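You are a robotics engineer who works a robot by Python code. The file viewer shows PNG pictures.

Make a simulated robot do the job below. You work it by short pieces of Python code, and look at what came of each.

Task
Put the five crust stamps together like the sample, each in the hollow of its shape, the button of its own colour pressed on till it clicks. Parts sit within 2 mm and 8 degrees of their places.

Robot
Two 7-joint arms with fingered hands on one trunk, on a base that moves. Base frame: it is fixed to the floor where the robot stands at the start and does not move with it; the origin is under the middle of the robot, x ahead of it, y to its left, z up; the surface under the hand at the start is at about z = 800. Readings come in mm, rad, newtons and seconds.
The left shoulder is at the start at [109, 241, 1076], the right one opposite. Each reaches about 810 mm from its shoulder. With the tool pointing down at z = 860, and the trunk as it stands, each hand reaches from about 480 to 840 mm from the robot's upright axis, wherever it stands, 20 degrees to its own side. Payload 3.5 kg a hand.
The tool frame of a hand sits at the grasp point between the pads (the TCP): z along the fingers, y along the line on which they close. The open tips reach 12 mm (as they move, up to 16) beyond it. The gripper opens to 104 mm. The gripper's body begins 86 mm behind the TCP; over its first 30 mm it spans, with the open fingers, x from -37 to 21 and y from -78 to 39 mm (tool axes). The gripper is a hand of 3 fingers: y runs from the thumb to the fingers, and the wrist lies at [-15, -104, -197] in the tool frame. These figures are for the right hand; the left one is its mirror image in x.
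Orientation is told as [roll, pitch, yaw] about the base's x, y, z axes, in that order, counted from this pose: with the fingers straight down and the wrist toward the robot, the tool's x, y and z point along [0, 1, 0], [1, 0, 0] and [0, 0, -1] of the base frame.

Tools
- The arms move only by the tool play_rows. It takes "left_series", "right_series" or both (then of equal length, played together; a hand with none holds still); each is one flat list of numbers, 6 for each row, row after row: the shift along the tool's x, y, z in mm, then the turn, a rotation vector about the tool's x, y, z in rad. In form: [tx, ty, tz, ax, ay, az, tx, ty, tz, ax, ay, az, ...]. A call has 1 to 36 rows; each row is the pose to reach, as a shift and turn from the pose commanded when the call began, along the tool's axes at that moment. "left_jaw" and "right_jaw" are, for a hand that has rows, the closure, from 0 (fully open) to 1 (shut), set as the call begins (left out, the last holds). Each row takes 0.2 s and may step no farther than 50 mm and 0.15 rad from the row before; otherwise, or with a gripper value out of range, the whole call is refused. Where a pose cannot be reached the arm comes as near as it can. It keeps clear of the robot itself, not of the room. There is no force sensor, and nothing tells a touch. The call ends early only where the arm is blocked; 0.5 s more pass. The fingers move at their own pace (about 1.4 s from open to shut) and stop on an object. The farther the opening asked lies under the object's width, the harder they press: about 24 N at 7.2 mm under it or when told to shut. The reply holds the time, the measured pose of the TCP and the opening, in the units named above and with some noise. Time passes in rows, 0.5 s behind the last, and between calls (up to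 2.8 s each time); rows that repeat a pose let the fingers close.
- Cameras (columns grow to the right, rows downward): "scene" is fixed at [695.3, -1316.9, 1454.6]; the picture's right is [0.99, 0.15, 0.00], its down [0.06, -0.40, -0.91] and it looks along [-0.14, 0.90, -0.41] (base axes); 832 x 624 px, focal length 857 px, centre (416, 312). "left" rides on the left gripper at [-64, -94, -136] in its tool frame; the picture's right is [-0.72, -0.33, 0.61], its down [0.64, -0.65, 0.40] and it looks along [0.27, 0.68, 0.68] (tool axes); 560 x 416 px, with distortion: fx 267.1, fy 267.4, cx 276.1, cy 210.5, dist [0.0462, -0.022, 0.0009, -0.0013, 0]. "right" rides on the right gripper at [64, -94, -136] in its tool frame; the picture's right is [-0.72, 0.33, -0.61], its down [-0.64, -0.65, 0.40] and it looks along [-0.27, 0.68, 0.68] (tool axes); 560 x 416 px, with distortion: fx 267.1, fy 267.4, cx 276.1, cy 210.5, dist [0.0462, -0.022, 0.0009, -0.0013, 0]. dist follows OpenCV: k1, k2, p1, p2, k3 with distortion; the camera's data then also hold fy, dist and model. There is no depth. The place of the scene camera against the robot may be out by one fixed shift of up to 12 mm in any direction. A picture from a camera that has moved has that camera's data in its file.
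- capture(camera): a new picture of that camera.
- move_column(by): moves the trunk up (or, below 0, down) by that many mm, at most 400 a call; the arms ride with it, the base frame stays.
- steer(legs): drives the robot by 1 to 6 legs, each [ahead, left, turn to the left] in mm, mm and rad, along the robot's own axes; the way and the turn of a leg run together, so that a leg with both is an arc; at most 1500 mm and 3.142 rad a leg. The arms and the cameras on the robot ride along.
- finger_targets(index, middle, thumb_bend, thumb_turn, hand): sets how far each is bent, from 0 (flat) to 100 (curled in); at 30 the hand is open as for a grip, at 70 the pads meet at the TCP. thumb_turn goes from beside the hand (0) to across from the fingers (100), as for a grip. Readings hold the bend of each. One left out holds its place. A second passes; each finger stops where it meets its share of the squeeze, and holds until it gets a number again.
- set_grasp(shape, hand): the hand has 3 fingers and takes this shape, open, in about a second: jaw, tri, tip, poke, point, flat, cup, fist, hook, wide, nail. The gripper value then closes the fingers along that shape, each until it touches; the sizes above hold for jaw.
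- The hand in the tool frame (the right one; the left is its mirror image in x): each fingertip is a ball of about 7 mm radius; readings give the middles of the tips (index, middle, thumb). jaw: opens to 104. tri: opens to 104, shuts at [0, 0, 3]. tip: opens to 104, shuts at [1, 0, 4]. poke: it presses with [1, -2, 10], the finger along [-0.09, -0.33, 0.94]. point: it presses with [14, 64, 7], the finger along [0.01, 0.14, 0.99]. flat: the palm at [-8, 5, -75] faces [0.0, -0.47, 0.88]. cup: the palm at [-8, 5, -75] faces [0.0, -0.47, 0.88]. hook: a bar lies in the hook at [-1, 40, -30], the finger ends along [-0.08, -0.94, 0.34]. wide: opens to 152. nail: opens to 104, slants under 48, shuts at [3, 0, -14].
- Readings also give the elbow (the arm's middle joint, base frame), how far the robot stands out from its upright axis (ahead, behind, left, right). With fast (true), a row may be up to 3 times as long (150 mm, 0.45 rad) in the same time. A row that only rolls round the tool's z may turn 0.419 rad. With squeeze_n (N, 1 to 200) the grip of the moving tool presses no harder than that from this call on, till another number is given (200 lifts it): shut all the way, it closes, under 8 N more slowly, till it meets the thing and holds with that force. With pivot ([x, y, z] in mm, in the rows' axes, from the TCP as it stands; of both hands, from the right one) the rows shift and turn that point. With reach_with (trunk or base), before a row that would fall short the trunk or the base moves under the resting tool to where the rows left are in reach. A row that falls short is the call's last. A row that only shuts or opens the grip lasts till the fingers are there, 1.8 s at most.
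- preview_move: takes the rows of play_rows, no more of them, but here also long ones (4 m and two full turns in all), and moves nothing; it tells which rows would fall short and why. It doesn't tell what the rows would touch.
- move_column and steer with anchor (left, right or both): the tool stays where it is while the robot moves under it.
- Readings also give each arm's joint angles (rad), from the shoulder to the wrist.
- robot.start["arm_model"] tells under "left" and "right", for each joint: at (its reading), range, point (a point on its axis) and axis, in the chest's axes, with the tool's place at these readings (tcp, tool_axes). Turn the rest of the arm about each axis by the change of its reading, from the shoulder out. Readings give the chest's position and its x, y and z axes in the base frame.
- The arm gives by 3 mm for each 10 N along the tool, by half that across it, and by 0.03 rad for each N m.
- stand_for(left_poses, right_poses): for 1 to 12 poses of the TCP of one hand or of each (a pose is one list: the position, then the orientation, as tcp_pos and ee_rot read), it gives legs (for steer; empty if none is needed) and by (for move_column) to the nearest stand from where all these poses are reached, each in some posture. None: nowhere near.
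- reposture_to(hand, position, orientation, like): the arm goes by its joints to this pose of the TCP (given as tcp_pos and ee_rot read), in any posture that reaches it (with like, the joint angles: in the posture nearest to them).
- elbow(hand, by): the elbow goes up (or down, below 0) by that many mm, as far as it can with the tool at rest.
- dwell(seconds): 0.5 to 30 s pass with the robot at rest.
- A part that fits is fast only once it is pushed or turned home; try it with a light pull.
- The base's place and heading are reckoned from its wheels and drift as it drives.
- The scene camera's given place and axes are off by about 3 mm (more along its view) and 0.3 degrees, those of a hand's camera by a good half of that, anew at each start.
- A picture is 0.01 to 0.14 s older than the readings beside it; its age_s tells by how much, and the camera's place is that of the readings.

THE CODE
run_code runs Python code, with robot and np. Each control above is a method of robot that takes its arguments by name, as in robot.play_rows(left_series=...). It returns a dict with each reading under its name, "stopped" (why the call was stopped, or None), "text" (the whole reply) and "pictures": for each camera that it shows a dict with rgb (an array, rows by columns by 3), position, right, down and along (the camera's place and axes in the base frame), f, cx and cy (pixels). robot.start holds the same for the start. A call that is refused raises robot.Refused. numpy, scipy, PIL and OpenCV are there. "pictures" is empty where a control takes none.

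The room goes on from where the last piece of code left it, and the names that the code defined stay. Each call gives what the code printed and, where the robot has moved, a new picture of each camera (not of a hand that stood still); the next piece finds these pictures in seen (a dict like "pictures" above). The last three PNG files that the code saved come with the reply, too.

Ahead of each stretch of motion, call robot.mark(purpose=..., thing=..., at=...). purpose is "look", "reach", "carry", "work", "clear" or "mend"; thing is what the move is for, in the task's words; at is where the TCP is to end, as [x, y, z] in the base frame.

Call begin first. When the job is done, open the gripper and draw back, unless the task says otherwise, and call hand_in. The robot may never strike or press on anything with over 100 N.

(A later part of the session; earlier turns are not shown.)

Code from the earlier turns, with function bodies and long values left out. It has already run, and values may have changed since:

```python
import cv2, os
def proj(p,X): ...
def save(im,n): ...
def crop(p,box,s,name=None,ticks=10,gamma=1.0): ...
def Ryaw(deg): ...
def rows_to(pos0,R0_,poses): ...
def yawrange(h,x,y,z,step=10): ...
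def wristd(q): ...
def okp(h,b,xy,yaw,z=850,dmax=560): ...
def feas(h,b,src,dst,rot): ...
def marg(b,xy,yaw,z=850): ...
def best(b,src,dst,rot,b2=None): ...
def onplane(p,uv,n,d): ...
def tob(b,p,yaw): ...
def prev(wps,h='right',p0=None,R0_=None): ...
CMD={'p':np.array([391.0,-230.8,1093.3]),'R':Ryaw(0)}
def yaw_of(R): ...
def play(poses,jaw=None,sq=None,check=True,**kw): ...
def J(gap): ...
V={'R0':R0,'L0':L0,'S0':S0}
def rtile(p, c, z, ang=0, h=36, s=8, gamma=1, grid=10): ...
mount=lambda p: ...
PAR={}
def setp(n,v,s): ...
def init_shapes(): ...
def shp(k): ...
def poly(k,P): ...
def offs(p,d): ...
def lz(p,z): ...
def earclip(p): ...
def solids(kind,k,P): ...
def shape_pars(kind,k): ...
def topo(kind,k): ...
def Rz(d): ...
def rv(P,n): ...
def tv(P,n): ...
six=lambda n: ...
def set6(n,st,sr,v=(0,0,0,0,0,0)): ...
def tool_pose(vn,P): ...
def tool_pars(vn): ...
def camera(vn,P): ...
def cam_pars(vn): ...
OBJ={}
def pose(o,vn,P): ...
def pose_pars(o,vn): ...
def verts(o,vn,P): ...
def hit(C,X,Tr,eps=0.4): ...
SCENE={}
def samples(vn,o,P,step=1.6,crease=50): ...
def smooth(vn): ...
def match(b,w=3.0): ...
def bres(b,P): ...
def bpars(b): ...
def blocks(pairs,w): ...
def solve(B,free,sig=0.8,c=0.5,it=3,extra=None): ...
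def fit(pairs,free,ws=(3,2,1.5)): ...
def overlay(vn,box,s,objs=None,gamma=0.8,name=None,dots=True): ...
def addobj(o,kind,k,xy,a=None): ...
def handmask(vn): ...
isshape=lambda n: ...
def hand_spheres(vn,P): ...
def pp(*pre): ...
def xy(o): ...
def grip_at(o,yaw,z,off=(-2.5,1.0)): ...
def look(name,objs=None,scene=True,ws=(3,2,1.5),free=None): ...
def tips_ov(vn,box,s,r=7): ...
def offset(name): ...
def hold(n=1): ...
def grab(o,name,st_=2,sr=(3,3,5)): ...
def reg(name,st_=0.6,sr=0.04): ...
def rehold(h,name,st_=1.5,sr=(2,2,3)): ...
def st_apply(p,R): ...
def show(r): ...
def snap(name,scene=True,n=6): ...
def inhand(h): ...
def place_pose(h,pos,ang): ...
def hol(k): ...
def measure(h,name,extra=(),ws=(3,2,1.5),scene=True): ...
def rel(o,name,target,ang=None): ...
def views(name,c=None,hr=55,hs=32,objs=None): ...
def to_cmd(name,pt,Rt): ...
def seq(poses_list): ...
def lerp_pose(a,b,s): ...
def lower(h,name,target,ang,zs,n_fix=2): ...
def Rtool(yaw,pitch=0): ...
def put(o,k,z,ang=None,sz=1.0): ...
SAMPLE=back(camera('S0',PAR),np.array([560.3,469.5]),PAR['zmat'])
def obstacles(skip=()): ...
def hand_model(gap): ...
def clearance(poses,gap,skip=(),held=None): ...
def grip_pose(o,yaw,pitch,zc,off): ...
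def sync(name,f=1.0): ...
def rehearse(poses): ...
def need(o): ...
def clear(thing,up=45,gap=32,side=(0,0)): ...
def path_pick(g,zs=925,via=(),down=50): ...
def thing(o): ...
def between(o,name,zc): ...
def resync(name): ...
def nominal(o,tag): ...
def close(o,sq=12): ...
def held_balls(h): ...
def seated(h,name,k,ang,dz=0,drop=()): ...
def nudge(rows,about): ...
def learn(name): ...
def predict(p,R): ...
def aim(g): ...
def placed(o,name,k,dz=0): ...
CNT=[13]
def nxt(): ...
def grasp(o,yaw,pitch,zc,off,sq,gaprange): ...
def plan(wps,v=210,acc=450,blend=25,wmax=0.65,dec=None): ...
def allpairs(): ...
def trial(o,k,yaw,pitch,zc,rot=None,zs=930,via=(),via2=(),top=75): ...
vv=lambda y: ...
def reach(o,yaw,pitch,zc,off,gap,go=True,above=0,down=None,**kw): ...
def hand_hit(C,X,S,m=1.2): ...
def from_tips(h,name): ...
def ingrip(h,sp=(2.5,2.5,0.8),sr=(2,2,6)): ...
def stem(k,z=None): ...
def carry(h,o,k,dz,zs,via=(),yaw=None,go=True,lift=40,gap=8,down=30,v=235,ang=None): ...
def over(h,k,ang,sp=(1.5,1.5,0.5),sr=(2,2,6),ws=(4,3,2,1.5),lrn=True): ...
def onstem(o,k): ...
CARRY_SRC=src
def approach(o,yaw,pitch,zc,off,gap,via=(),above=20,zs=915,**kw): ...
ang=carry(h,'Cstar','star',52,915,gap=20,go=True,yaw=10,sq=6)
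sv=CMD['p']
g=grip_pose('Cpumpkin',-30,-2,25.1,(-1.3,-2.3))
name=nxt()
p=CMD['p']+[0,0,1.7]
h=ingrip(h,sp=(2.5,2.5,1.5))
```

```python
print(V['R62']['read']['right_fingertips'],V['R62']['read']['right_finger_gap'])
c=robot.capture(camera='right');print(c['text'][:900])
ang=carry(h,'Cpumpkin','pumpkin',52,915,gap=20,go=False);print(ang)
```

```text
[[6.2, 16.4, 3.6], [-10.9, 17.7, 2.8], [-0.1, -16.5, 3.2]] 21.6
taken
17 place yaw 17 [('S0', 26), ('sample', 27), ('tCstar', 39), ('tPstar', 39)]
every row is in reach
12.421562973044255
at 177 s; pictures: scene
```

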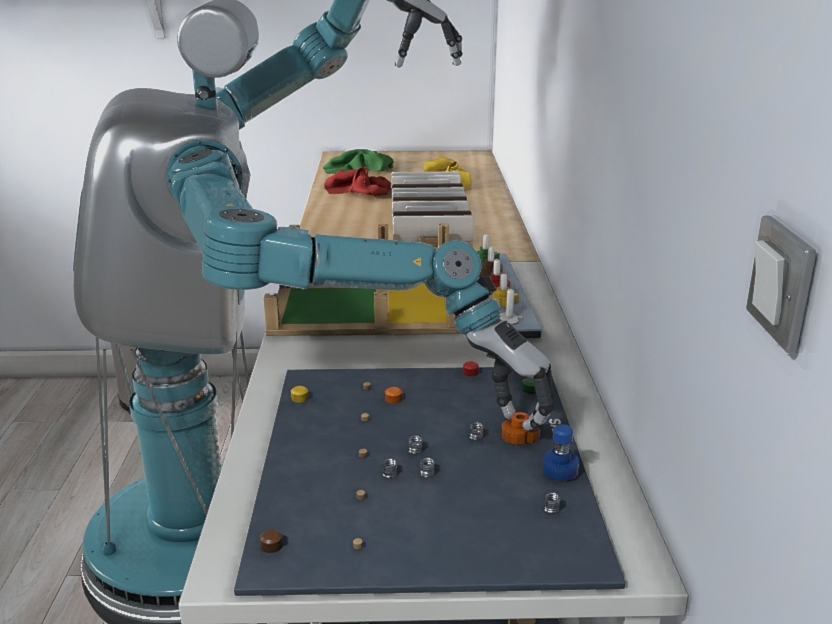

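```python
c=robot.capture(camera='right');print({k:v for k,v in c.items() if k not in('pictures','text')})
from PIL import Image
A=V['R62']['rgb'] if 'rgb' in V['R62'] else None
B=c['pictures']['right']['rgb']
im=np.hstack([cv2.resize(X[210:320,200:320],None,fx=6,fy=6,interpolation=cv2.INTER_CUBIC) for X in (A,B)]);save(im,'b.png')
```

```text
{'stopped': None, 'taken': ''}
at 177 s; pictures: b.png
```

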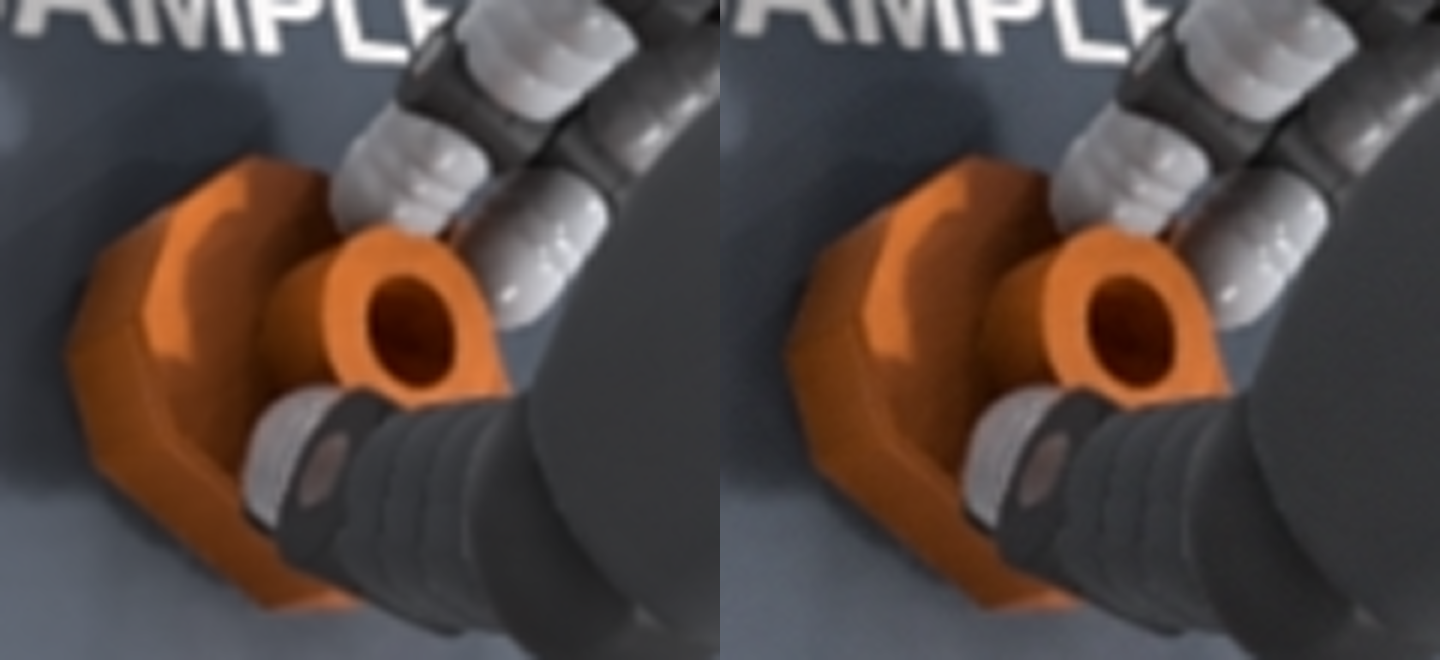

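```python
src=CARRY_SRC.replace("sq=None):","sq=None,pre=()):").replace("ps=plan(w,v=v,acc=300,blend=25);","ps=[(a[0]+[0,0,z],a[1]) for z in pre]+plan(w,v=v,acc=300,blend=25);")
exec(src);CARRY_SRC=src
ang=carry(h,'Cpumpkin','pumpkin',52,915,gap=20,go=True,sq=8,pre=(0.5,1.5))
h,nm=over(h,'pumpkin',ang,sp=(2.5,2.5,1),sr=(3,3,8),ws=(6,5,4,3,2,1.5))
```

```text
19 place yaw 17 [('S0', 26), ('sample', 27), ('tCstar', 39), ('tPstar', 39)]
t 181.2 stopped None tcp [656.5  86.4 898.8] err [-2.4 -0.2  0.9] rot err [0.15 0.   0.07] gap 18.0 tips [[6.1, 15.6, 3.2], [-11.1, 14.6, 3.4], [-0.5, -16.2, 3.3]] q [2.086, 1.049, -1.852, 1.855, 1.103, -1.112, 1.044]
{'hCpumpkin63:x': -1.02, 'hCpumpkin63:y': -2.95, 'hCpumpkin63:z': -29.13, 'hCpumpkin63:rx': -0.85, 'hCpumpkin63:ry': 1.07, 'hCpumpkin63:rz': -4.96}
fit 0.3 sd [0.19, 0.18, 0.26, 0.42, 0.45, 0.64]
hCpumpkin63 off [ 0.63 -1.52 52.79] lean xy deg [-0.85  1.95] turn -0.43
offset [-3.   0.1  2.4] predicted [-2.9  0.8  1.5]
at 181 s; pictures: scene, right, a.png
```

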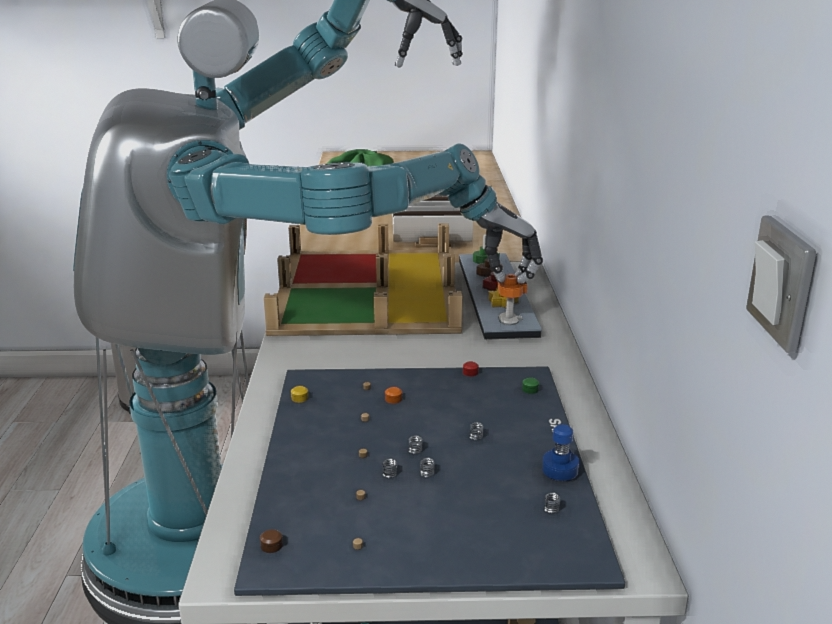

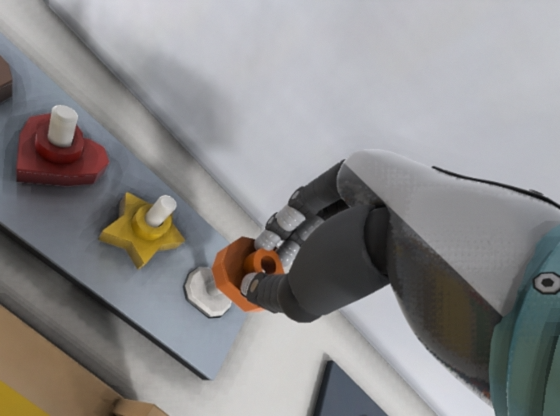

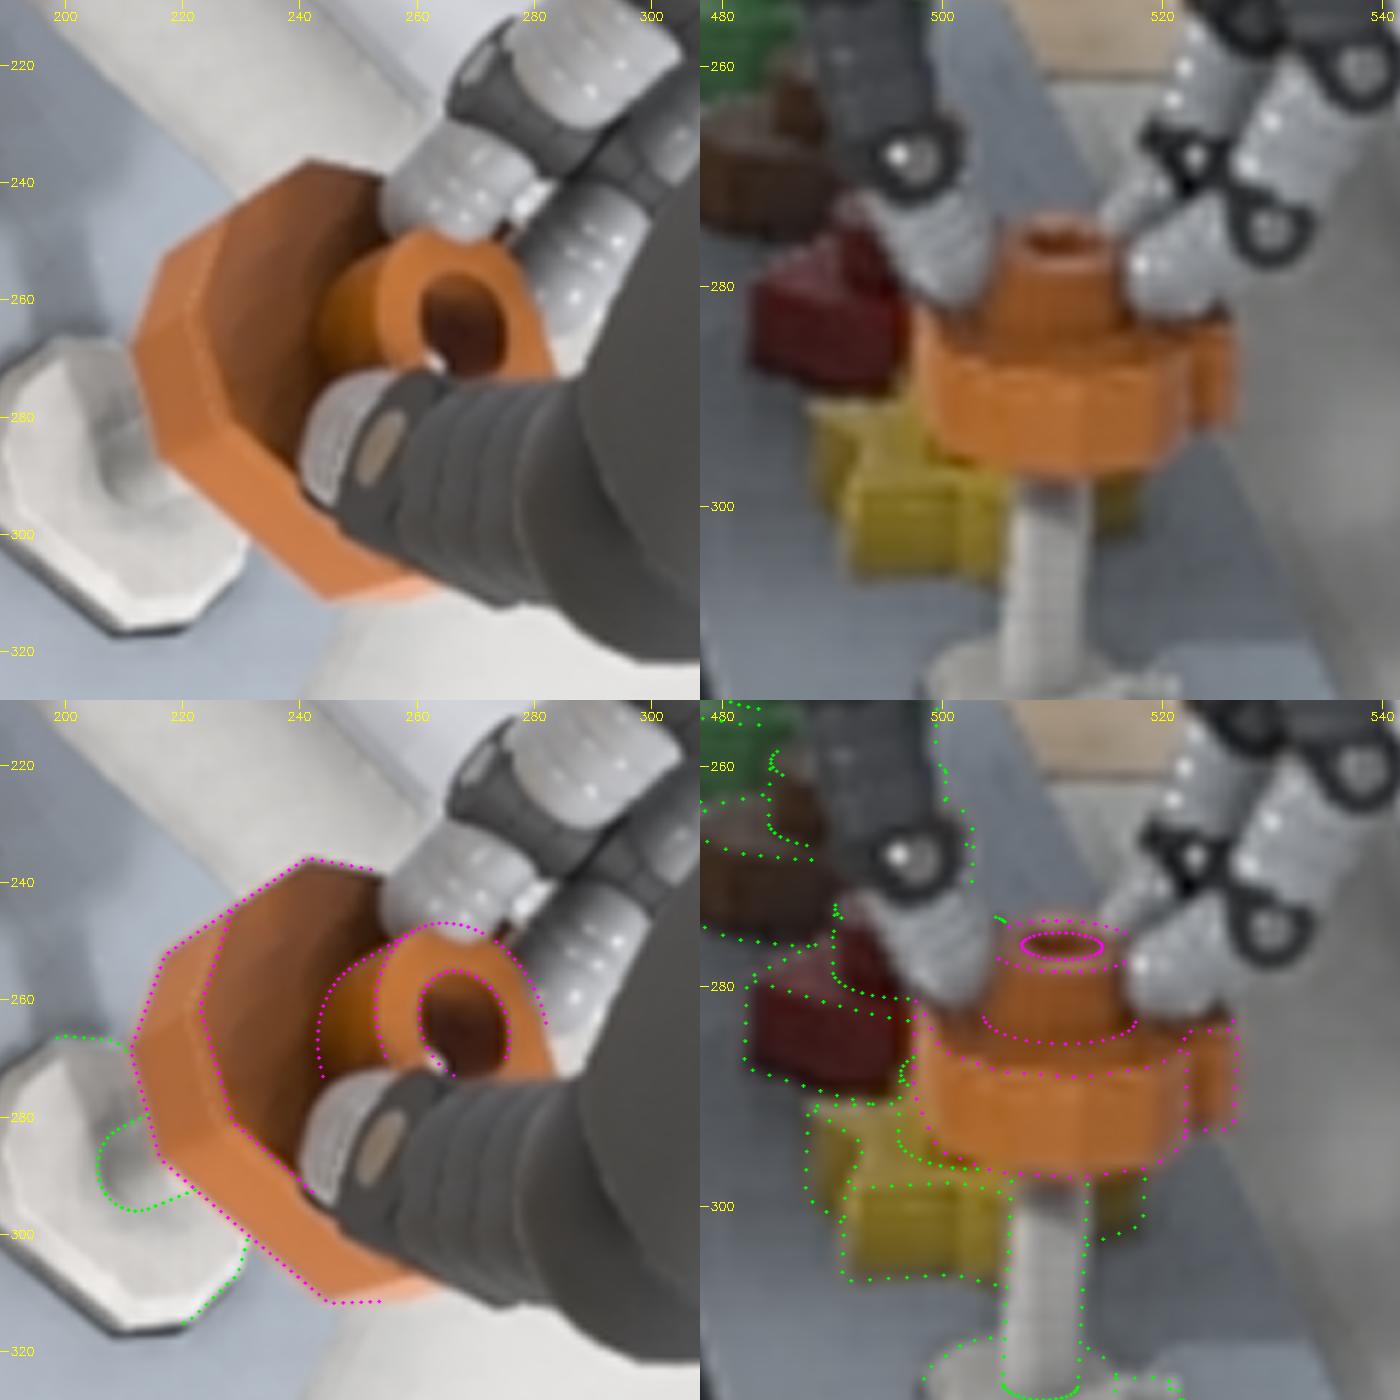

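```python
r=play(lower(h,nm,stem('pumpkin')+[-0.4,-0.2,0],ang,[51,48,45,42.5,40,37,34],n_fix=2))
h,nm=over(h,'pumpkin',ang,sp=(1.5,1.5,1.5),lrn=False)
```

```text
t 183.1 stopped None tcp [655.4  87.4 880.2] err [-2.9  0.5  1. ] rot err [ 0.21  0.01 -0.04] gap 18.0 tips [[6.1, 15.6, 3.2], [-12.2, 15.3, 3.1], [-0.5, -16.2, 3.3]] q [2.037, 1.068, -1.852, 1.855, 1.084, -1.049, 1.058]
{'hCpumpkin64:x': -0.86, 'hCpumpkin64:y': -2.98, 'hCpumpkin64:z': -29.53, 'hCpumpkin64:rx': -0.64, 'hCpumpkin64:ry': 1.11, 'hCpumpkin64:rz': -5.17}
fit 0.33 sd [0.18, 0.22, 0.26, 0.48, 0.43, 0.67]
hCpumpkin64 off [-0.49 -0.05 32.86] lean xy deg [-0.07 -0.35] turn -0.27
offset [-3.4  0.1  1.7]
at 183 s; pictures: scene, right, a.png
```

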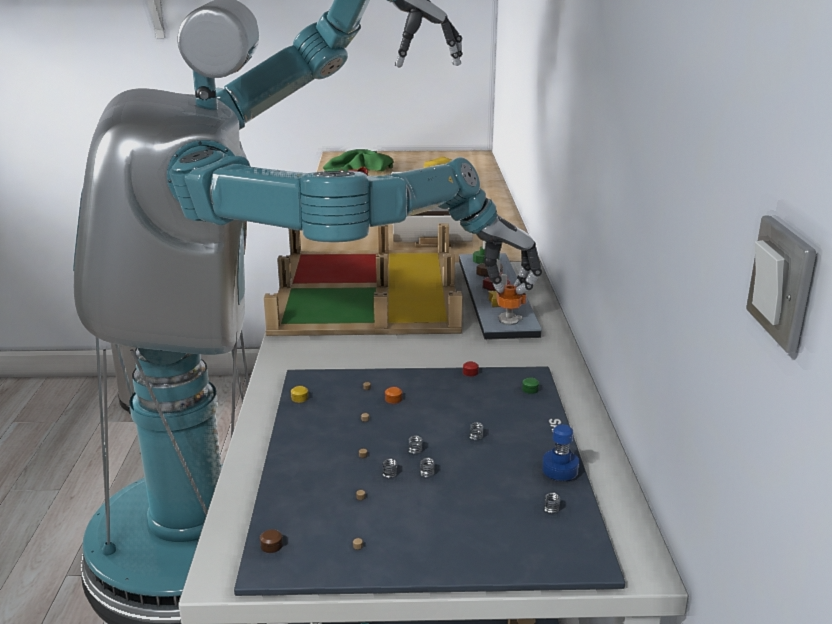

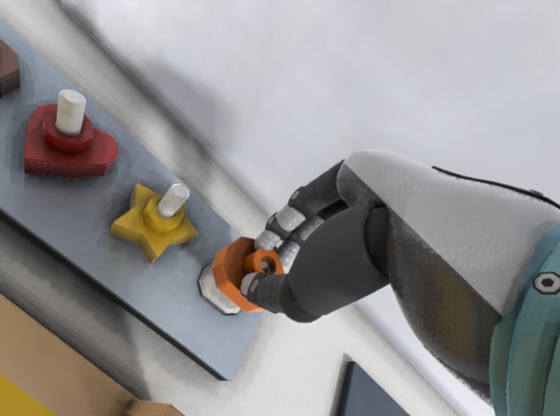

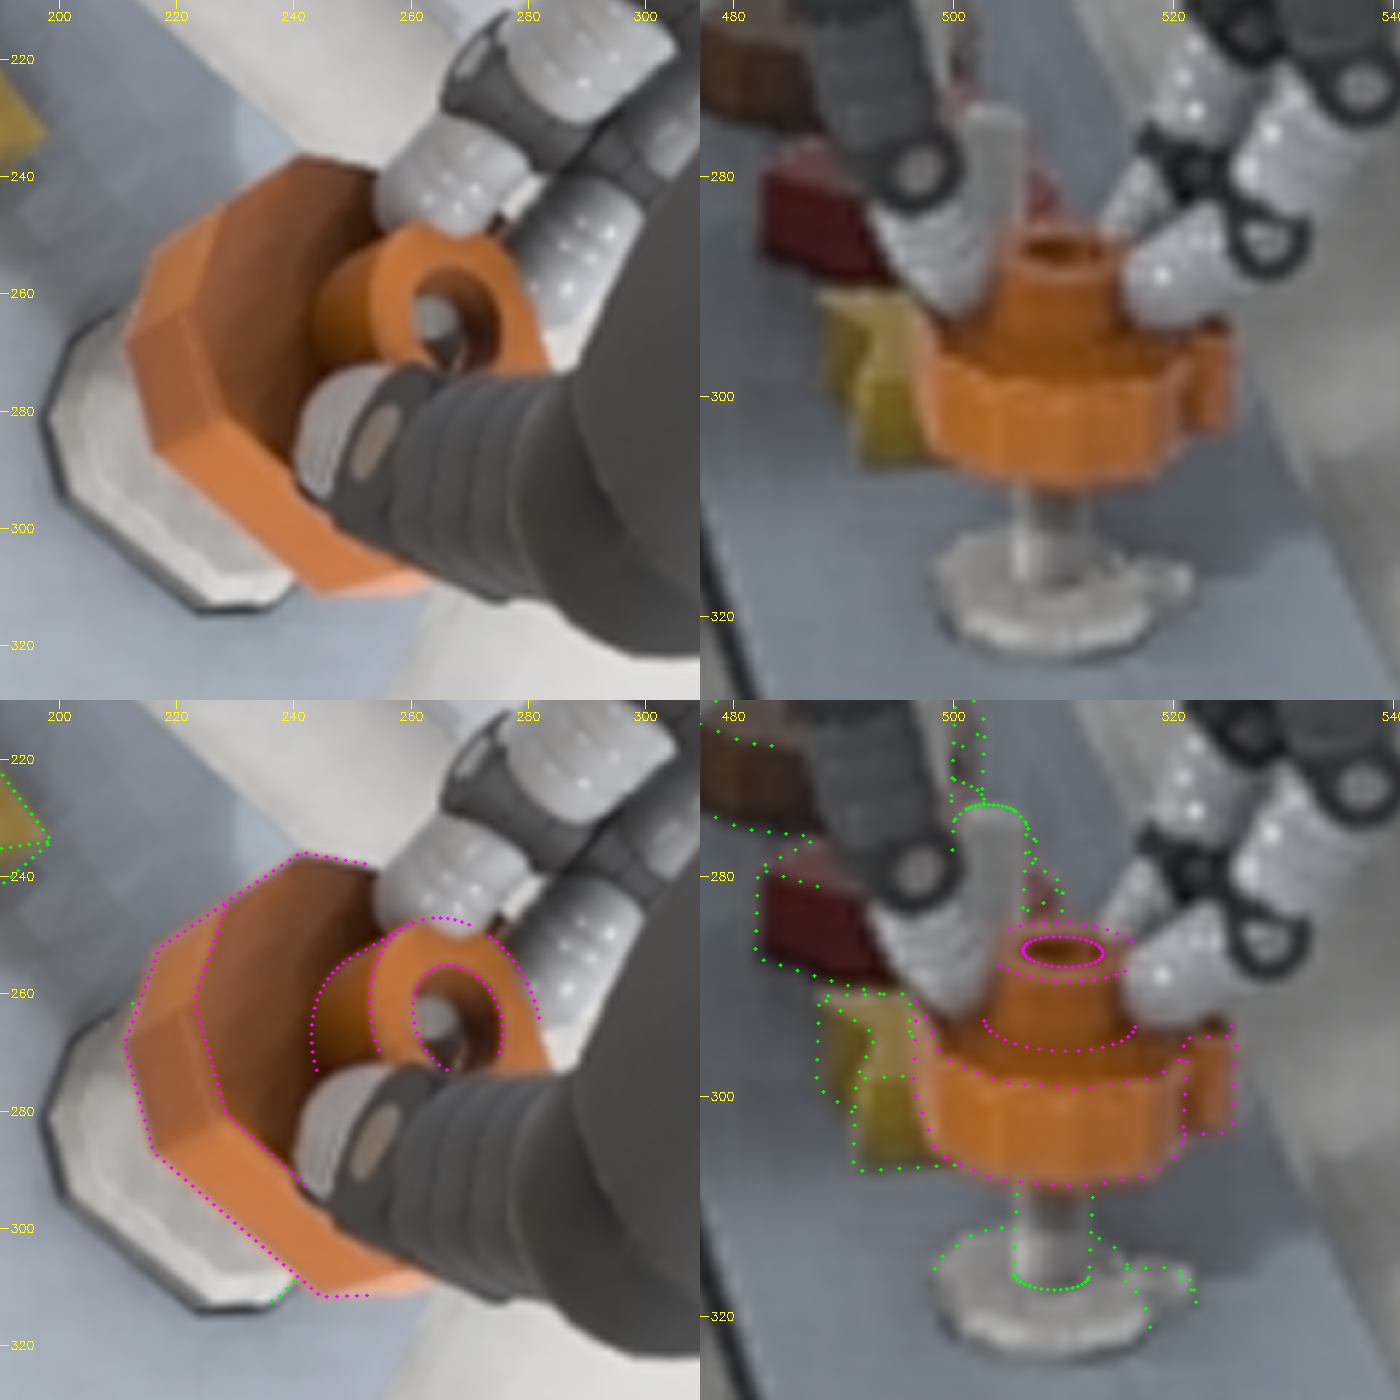

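```python
r=play(lower(h,nm,stem('pumpkin'),ang,[29,22,15,9,5.5,3,1,-0.5],n_fix=2))
h,nm=over(h,'pumpkin',ang,sp=(1.5,1.5,1.5),lrn=False)
```

```text
t 185.4 stopped None tcp [656.   88.9 846.9] err [-2.8  1.8  1.1] rot err [0.01 0.   0.08] gap 18.0 tips [[6.1, 15.6, 3.2], [-10.7, 15.8, 4.5], [-0.5, -16.2, 3.3]] q [1.976, 1.049, -1.895, 1.838, 1.007, -0.981, 1.105]
{'hCpumpkin65:x': -0.74, 'hCpumpkin65:y': -2.99, 'hCpumpkin65:z': -29.52, 'hCpumpkin65:rx': -0.45, 'hCpumpkin65:ry': 0.99, 'hCpumpkin65:rz': -4.03}
fit 0.33 sd [0.21, 0.26, 0.33, 0.63, 0.54, 0.75]
hCpumpkin65 off [0.16 0.63 0.12] lean xy deg [-0.2   0.05] turn 1.28
offset [-3.4  0.9  2.2]
at 185 s; pictures: scene, right, a.png
```

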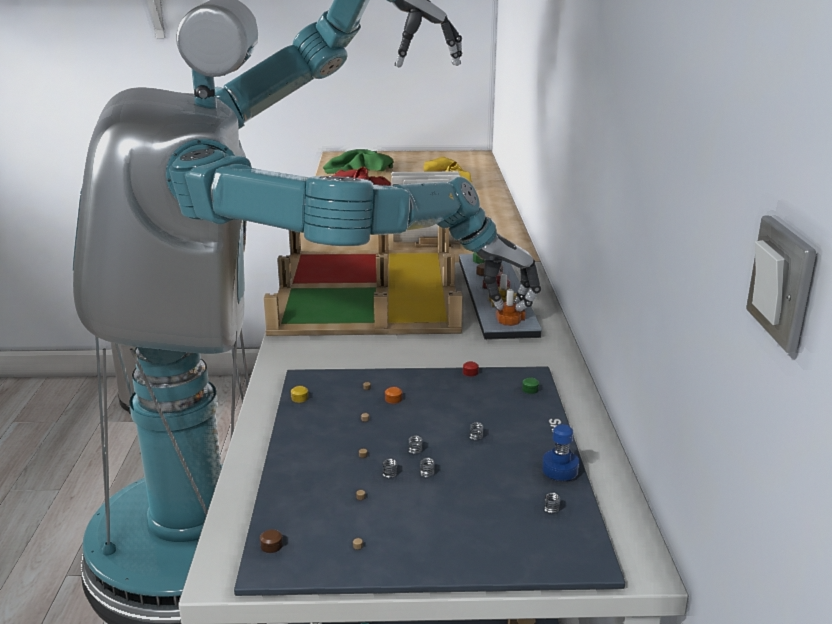

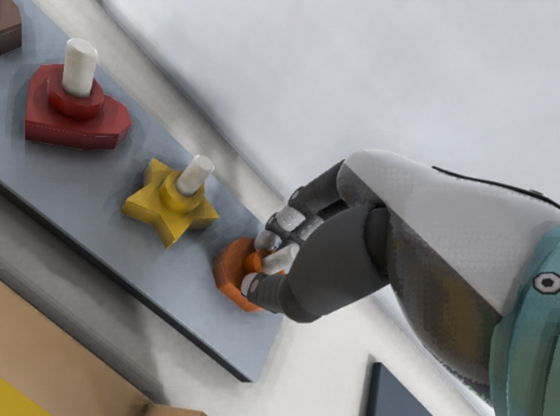

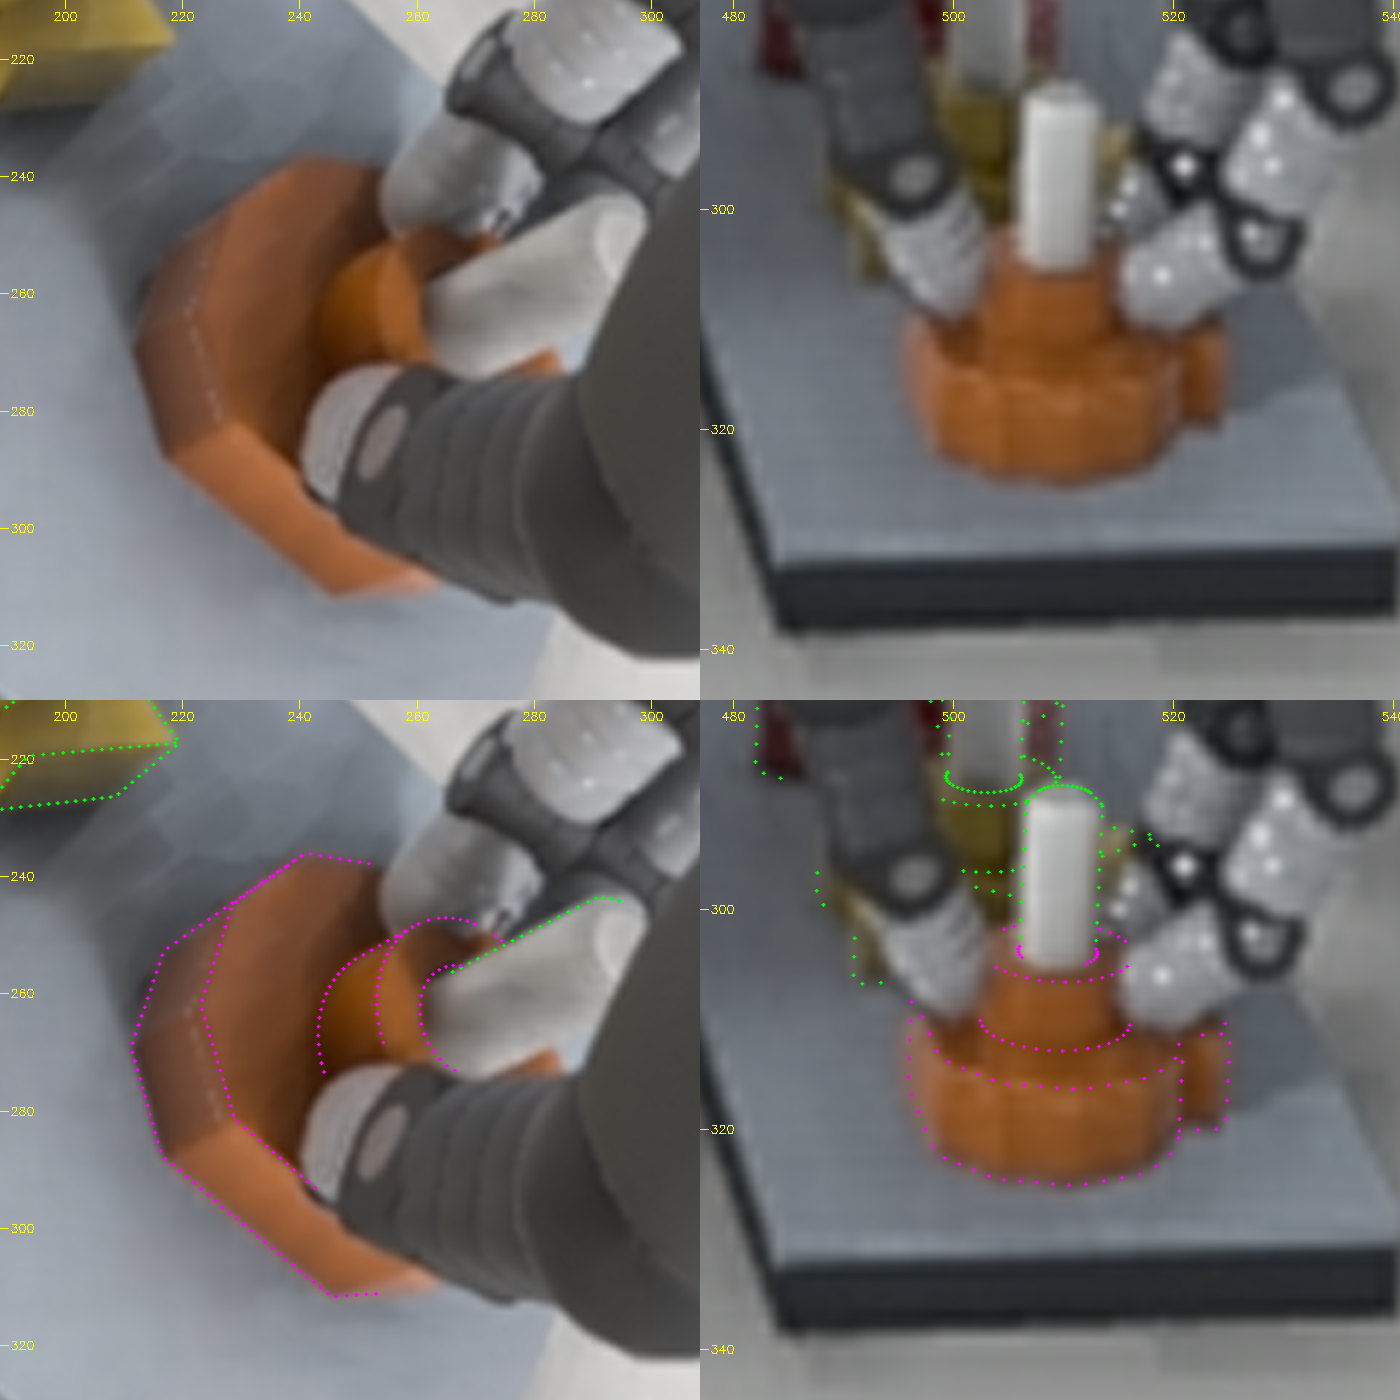

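```python
put('Cpumpkin','pumpkin',0.1,ang,sz=1.5); onstem('tCpumpkin','pumpkin'); r=clear('pumpkin cutter',up=55,gap=38); placed('tCpumpkin',nxt(),'pumpkin')
ims=[]
for vn,c in (('R45',(740,-345,850)),('R47',(740,-345,850)),('R52',(740,-345,850)),('S66',(740,-345,850)),('R52',(575,-392,820)),('R54',(575,-392,820)),('R54',(527.5,-401.2,820)),('R62',(630,-295,820))):
    q=proj(camera(vn,PAR),np.array(c,float)).round().astype(int);hh=45 if c[0]==740 else 32;box=(q[0]-hh,q[1]-hh,q[0]+hh,q[1]+hh)
    try: ims.append(cv2.resize(crop(V[vn],box,400/(2*hh),gamma=0.8,ticks=20),(400,400)))
    except Exception as e: print(vn,e);ims.append(np.zeros((400,400,3),np.uint8))
save(np.vstack([np.hstack(ims[:4]),np.hstack(ims[4:])]),'b.png')
print({k:round(v,2) for k,v in PAR.items() if ':' not in k})
print(OBJ['S0'],OBJ['Bleaf'],[k for k in OBJ if 'samp' in k])
```

```text
t 187.9 stopped None tcp [654.9  86.9 900.3] err [-3.9 -0.2 -0.5] rot err [ 0.2  -0.24  0.2 ] gap 39.0 tips [[5.8, 25.3, 3.8], [-10.9, 26.2, 4.5], [0.6, -27.8, 2.9]] q [2.063, 1.063, -1.827, 1.848, 1.126, -1.086, 1.018]
fit 0.37 tool [655.1  87.8 901.2] minus cmd [-3.6  0.6  0.4] rpy [ 0.48 -1.1  17.78]
{'v66:x': -0.24, 'v66:y': 0.18, 'v66:z': -0.63, 'v66:rx': 0.0, 'v66:ry': -0.0, 'v66:rz': -0.03}
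{'tCpumpkin:x': 656.09, 'tCpumpkin:y': 85.16, 'tCpumpkin:z': 818.49, 'tCpumpkin:rx': -0.26, 'tCpumpkin:ry': -0.13, 'tCpumpkin:rz': 13.61}
fit 0.33 sd [0.17, 0.15, 0.26, 0.38, 0.33, 0.53]
tCpumpkin off [0.69 0.79 0.06] lean xy deg [-0.13  0.26] turn 1.13
offset [-3.7  0.6  0.5] predicted [-3.   0.6  1.7]
{'leaf.v0': np.float64(25.86), 'leaf.u1': np.float64(8.67), 'leaf.v1': np.float64(17.23), 'leaf.u2': np.float64(14.74), 'leaf.v2': np.float64(5.54), 'leaf.u3': np.float64(16.53), 'leaf.v3': np.float64(-7.32), 'leaf.u4': np.float64(10.44), 'leaf.v4': np.float64(-18.54), 'leaf.v5': np.float64(-22.7), 'pumpkin.v0': np.float64(23.75), 'pumpkin.u1': np.float64(4.74), 'pumpkin.v1': np.float64(23.75), 'pumpkin.u2': np.float64(4.95), 'pumpkin.v2': np.float64(14.72), 'pumpkin.u3': np.float64(13.28), 'pumpkin.v3': np.float64(14.7), 'pumpkin.u4': np.float64(20.62), 'pumpkin.v4': np.float64(9.38), 'pumpkin.u5': np.float64(23.68), 'pumpkin.v5': np.float64(-0.94), 'pumpkin.u6': np.float64(20.62), 'pumpkin.v6': np.float64(-11.33), 'pumpkin.u7': np.float64(12.21), 'pumpkin.v7': np.float64(-17.66), 'pumpkin.v8': np.float64(-17.74), 'acorn.v0': np.float64(21.83), 'acorn.u1': np.float64(8.09), 'acorn.v1': np.float64(20.77), 'acorn.u2': np.float64(17.69), 'acorn.v2': np.float64(14.39), 'acorn.u3': np.float64(19.73), 'acorn.v3': np.float64(3.53), 'acorn.u4': np.float64(13.73), 'acorn.v4': np.float64(2.57), 'acorn.u5': np.float64(13.72), 'acorn.v5': np.float64(-7.98), 'acorn.u6': np.float64(9.57), 'acorn.v6': np.float64(-18.26), 'acorn.v7': np.float64(-24.64), 'heart.v0': np.float64(16.78), 'heart.u1': np.float64(11.89), 'heart.v1': np.float64(20.76), 'heart.u2': np.float64(20.52), 'heart.v2': np.float64(15.5), 'heart.u3': np.float64(22.7), 'heart.v3': np.float64(5.14), 'heart.u4': np.float64(16.81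), 'heart.v4': np.float64(-5.43), 'heart.u5': np.float64(10.82), 'heart.v5': np.float64(-12.35), 'heart.v6': np.float64(-22.84), 'star.R': np.float64(24.28), 'star.r': np.float64(14.36), 'p.c': np.float64(0.74), 'p.cb': 1.7, 'p.z1': np.float64(1.6), 'p.z2': np.float64(6.6), 'p.ct': 2.9, 'p.h': np.float64(9.21), 'p.r': np.float64(6.05), 'p.H': np.float64(59.99), 'p.cz': np.float64(1.64), 'p.cs': 1.5, 'c.w': np.float64(3.25), 'c.hb': np.float64(16.76), 'c.r': np.float64(12.05), 'c.H': np.float64(28.76), 'c.ri': np.float64(6.35), 's.r': np.float64(8.94), 's.H': np.float64(17.26), 'b.r': np.float64(12.5), 'b.H': np.float64(14.65), 'b.cz': np.float64(1.7), 'b.c': np.float64(1.95), 'g.r': np.float64(5.22), 'g.H': np.float64(7.49), 't.w': np.float64(50.95), 't.l': np.float64(195.06), 'm.w': np.float64(209.46), 'm.l': np.float64(250.55), 'm.h': np.float64(6.0), 'zmat': np.float64(810.74), 'ztray': np.float64(818.43)}
('S', None, 'mat') ('B', 'leaf', 'mat') []
at 188 s; pictures: scene, right, a.png, b.png
```

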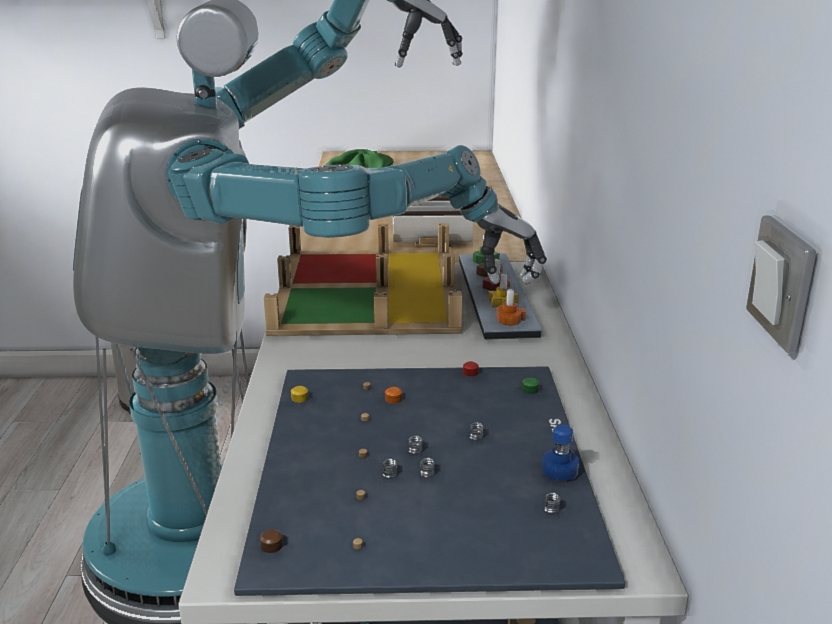

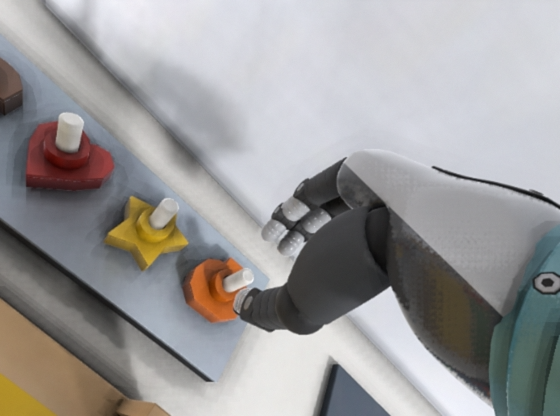

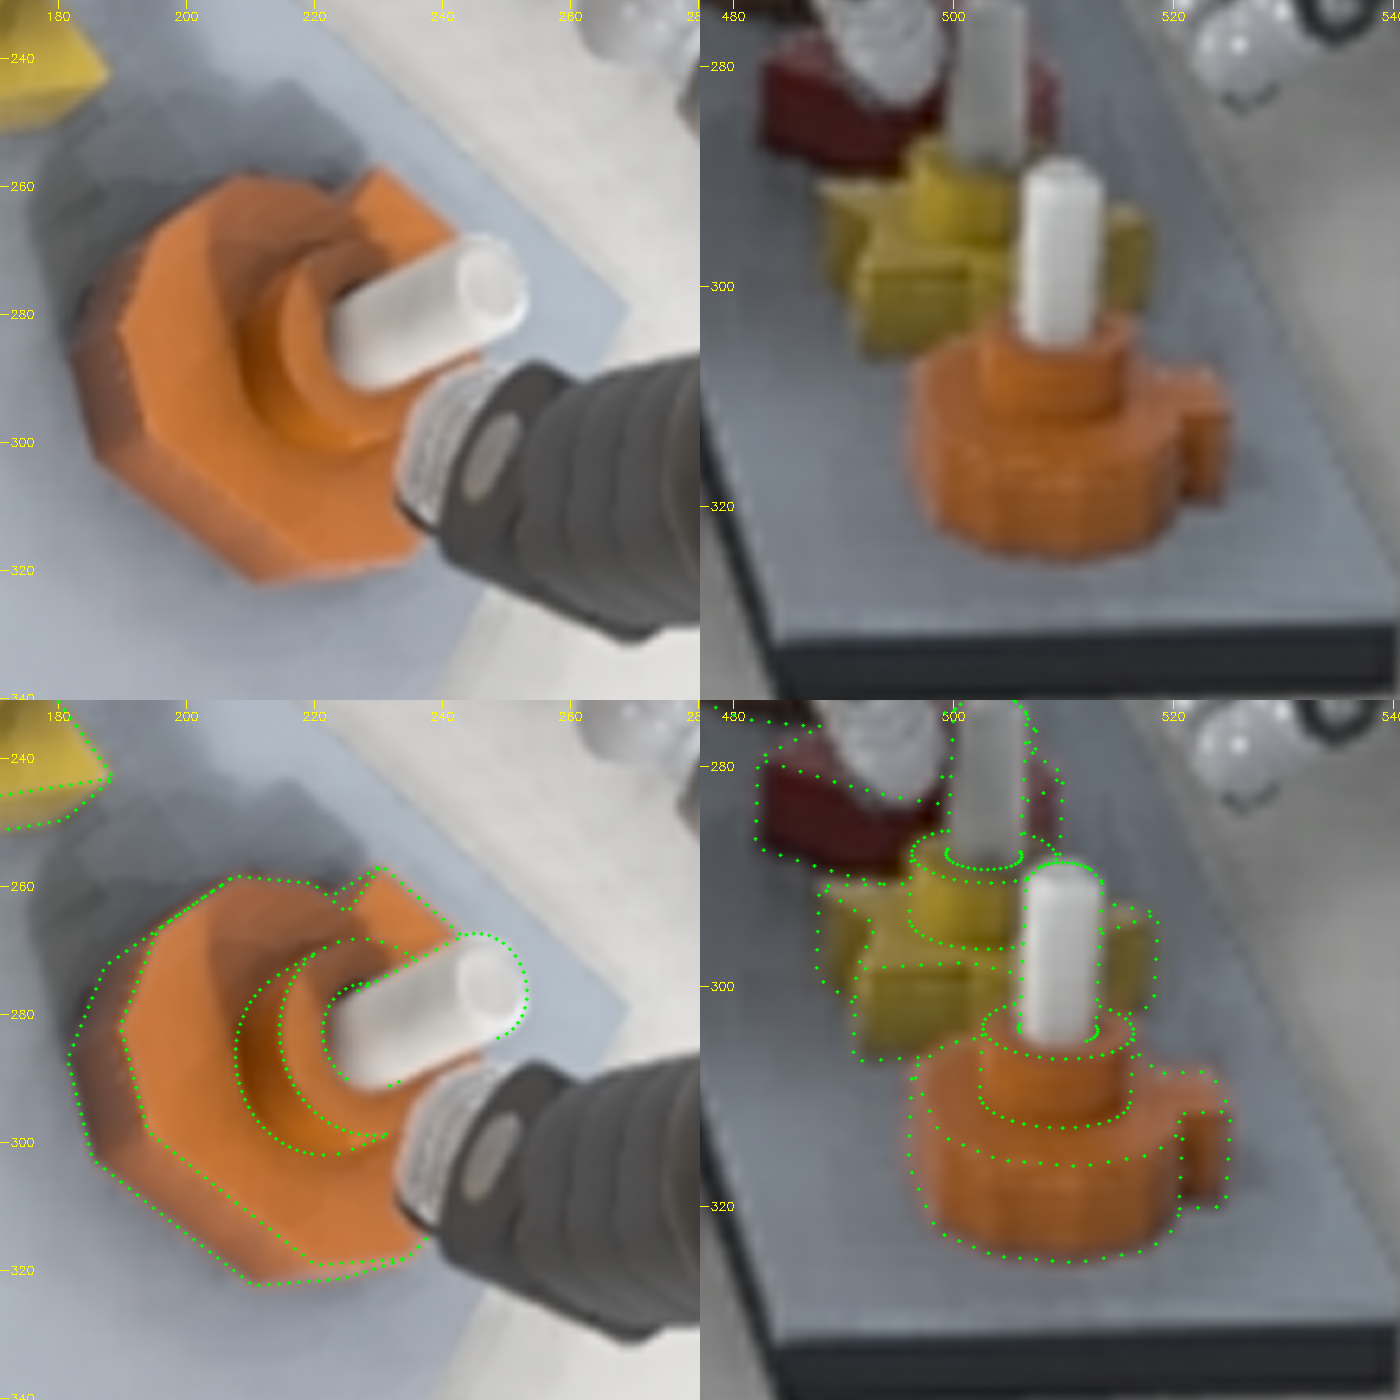

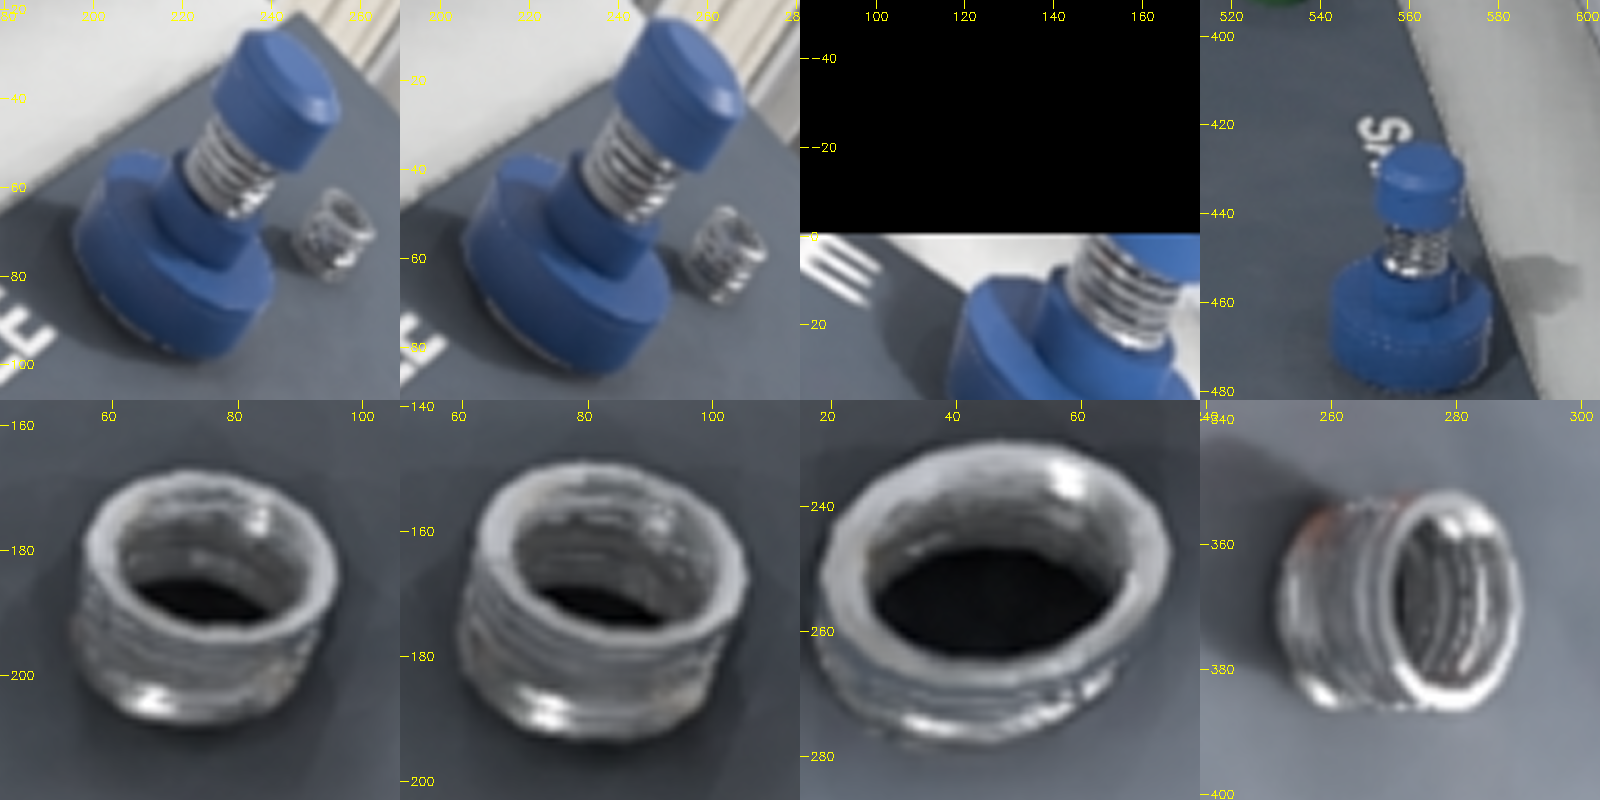

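```python
OBJ['xB']=('B','leaf','free');set6('xB:',(8,8,6),(0.05,0.05,0),np.r_[SAMPLE[:2],PAR['zmat']+51,0,0,0])
OBJ['xS']=('S',None,'free');set6('xS:',(8,8,6),(0.05,0.05,0),np.r_[SAMPLE[:2],PAR['zmat']+33,0,0,0])
vs=[v for v in V if v[0]=='R' and v in SCENE]
good=[]
for v in vs:
    cam=camera(v,PAR);X=np.r_[SAMPLE[:2],PAR['zmat']+58];d=(X-cam['position'])@cam['along']
    q=proj(cam,X)
    if 30<d<450 and 15<q[0]<545 and 15<q[1]<400 and not hand_hit(cam['position'],X[None],hand_spheres(v,PAR))[0]: good.append((v,round(d),q.round().tolist()))
print(good)
def tiles(vl,X,objs,hh=40,n=4,size=380):
    ims=[]
    for v in vl:
        q=proj(camera(v,PAR),X).round().astype(int);box=(q[0]-hh,q[1]-hh,q[0]+hh,q[1]+hh)
        ims.append(cv2.resize(overlay(v,box,size/(2*hh),objs),(size,size)))
    while len(ims)%n: ims.append(np.zeros_like(ims[0]))
    return np.vstack([np.hstack(ims[i:i+n]) for i in range(0,len(ims),n)])
vl=[g[0] for g in good]+['S0']
save(tiles(vl,np.r_[SAMPLE[:2],PAR['zmat']+45],['xB','xS']),'b.png')
```

```text
[('R2', 260, [231.0, 113.0]), ('R3', 229, [256.0, 83.0]), ('R8', 311, [270.0, 52.0]), ('R9', 311, [269.0, 50.0]), ('R14', 204, [193.0, 117.0]), ('R15', 190, [211.0, 103.0]), ('R20', 387, [292.0, 75.0]), ('R21', 372, [304.0, 63.0]), ('R37', 406, [344.0, 78.0]), ('R38', 393, [355.0, 67.0]), ('R39', 394, [354.0, 67.0]), ('R45', 261, [236.0, 39.0]), ('R46', 261, [236.0, 39.0]), ('R47', 249, [249.0, 22.0])]
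at 188 s; pictures: b.png
```

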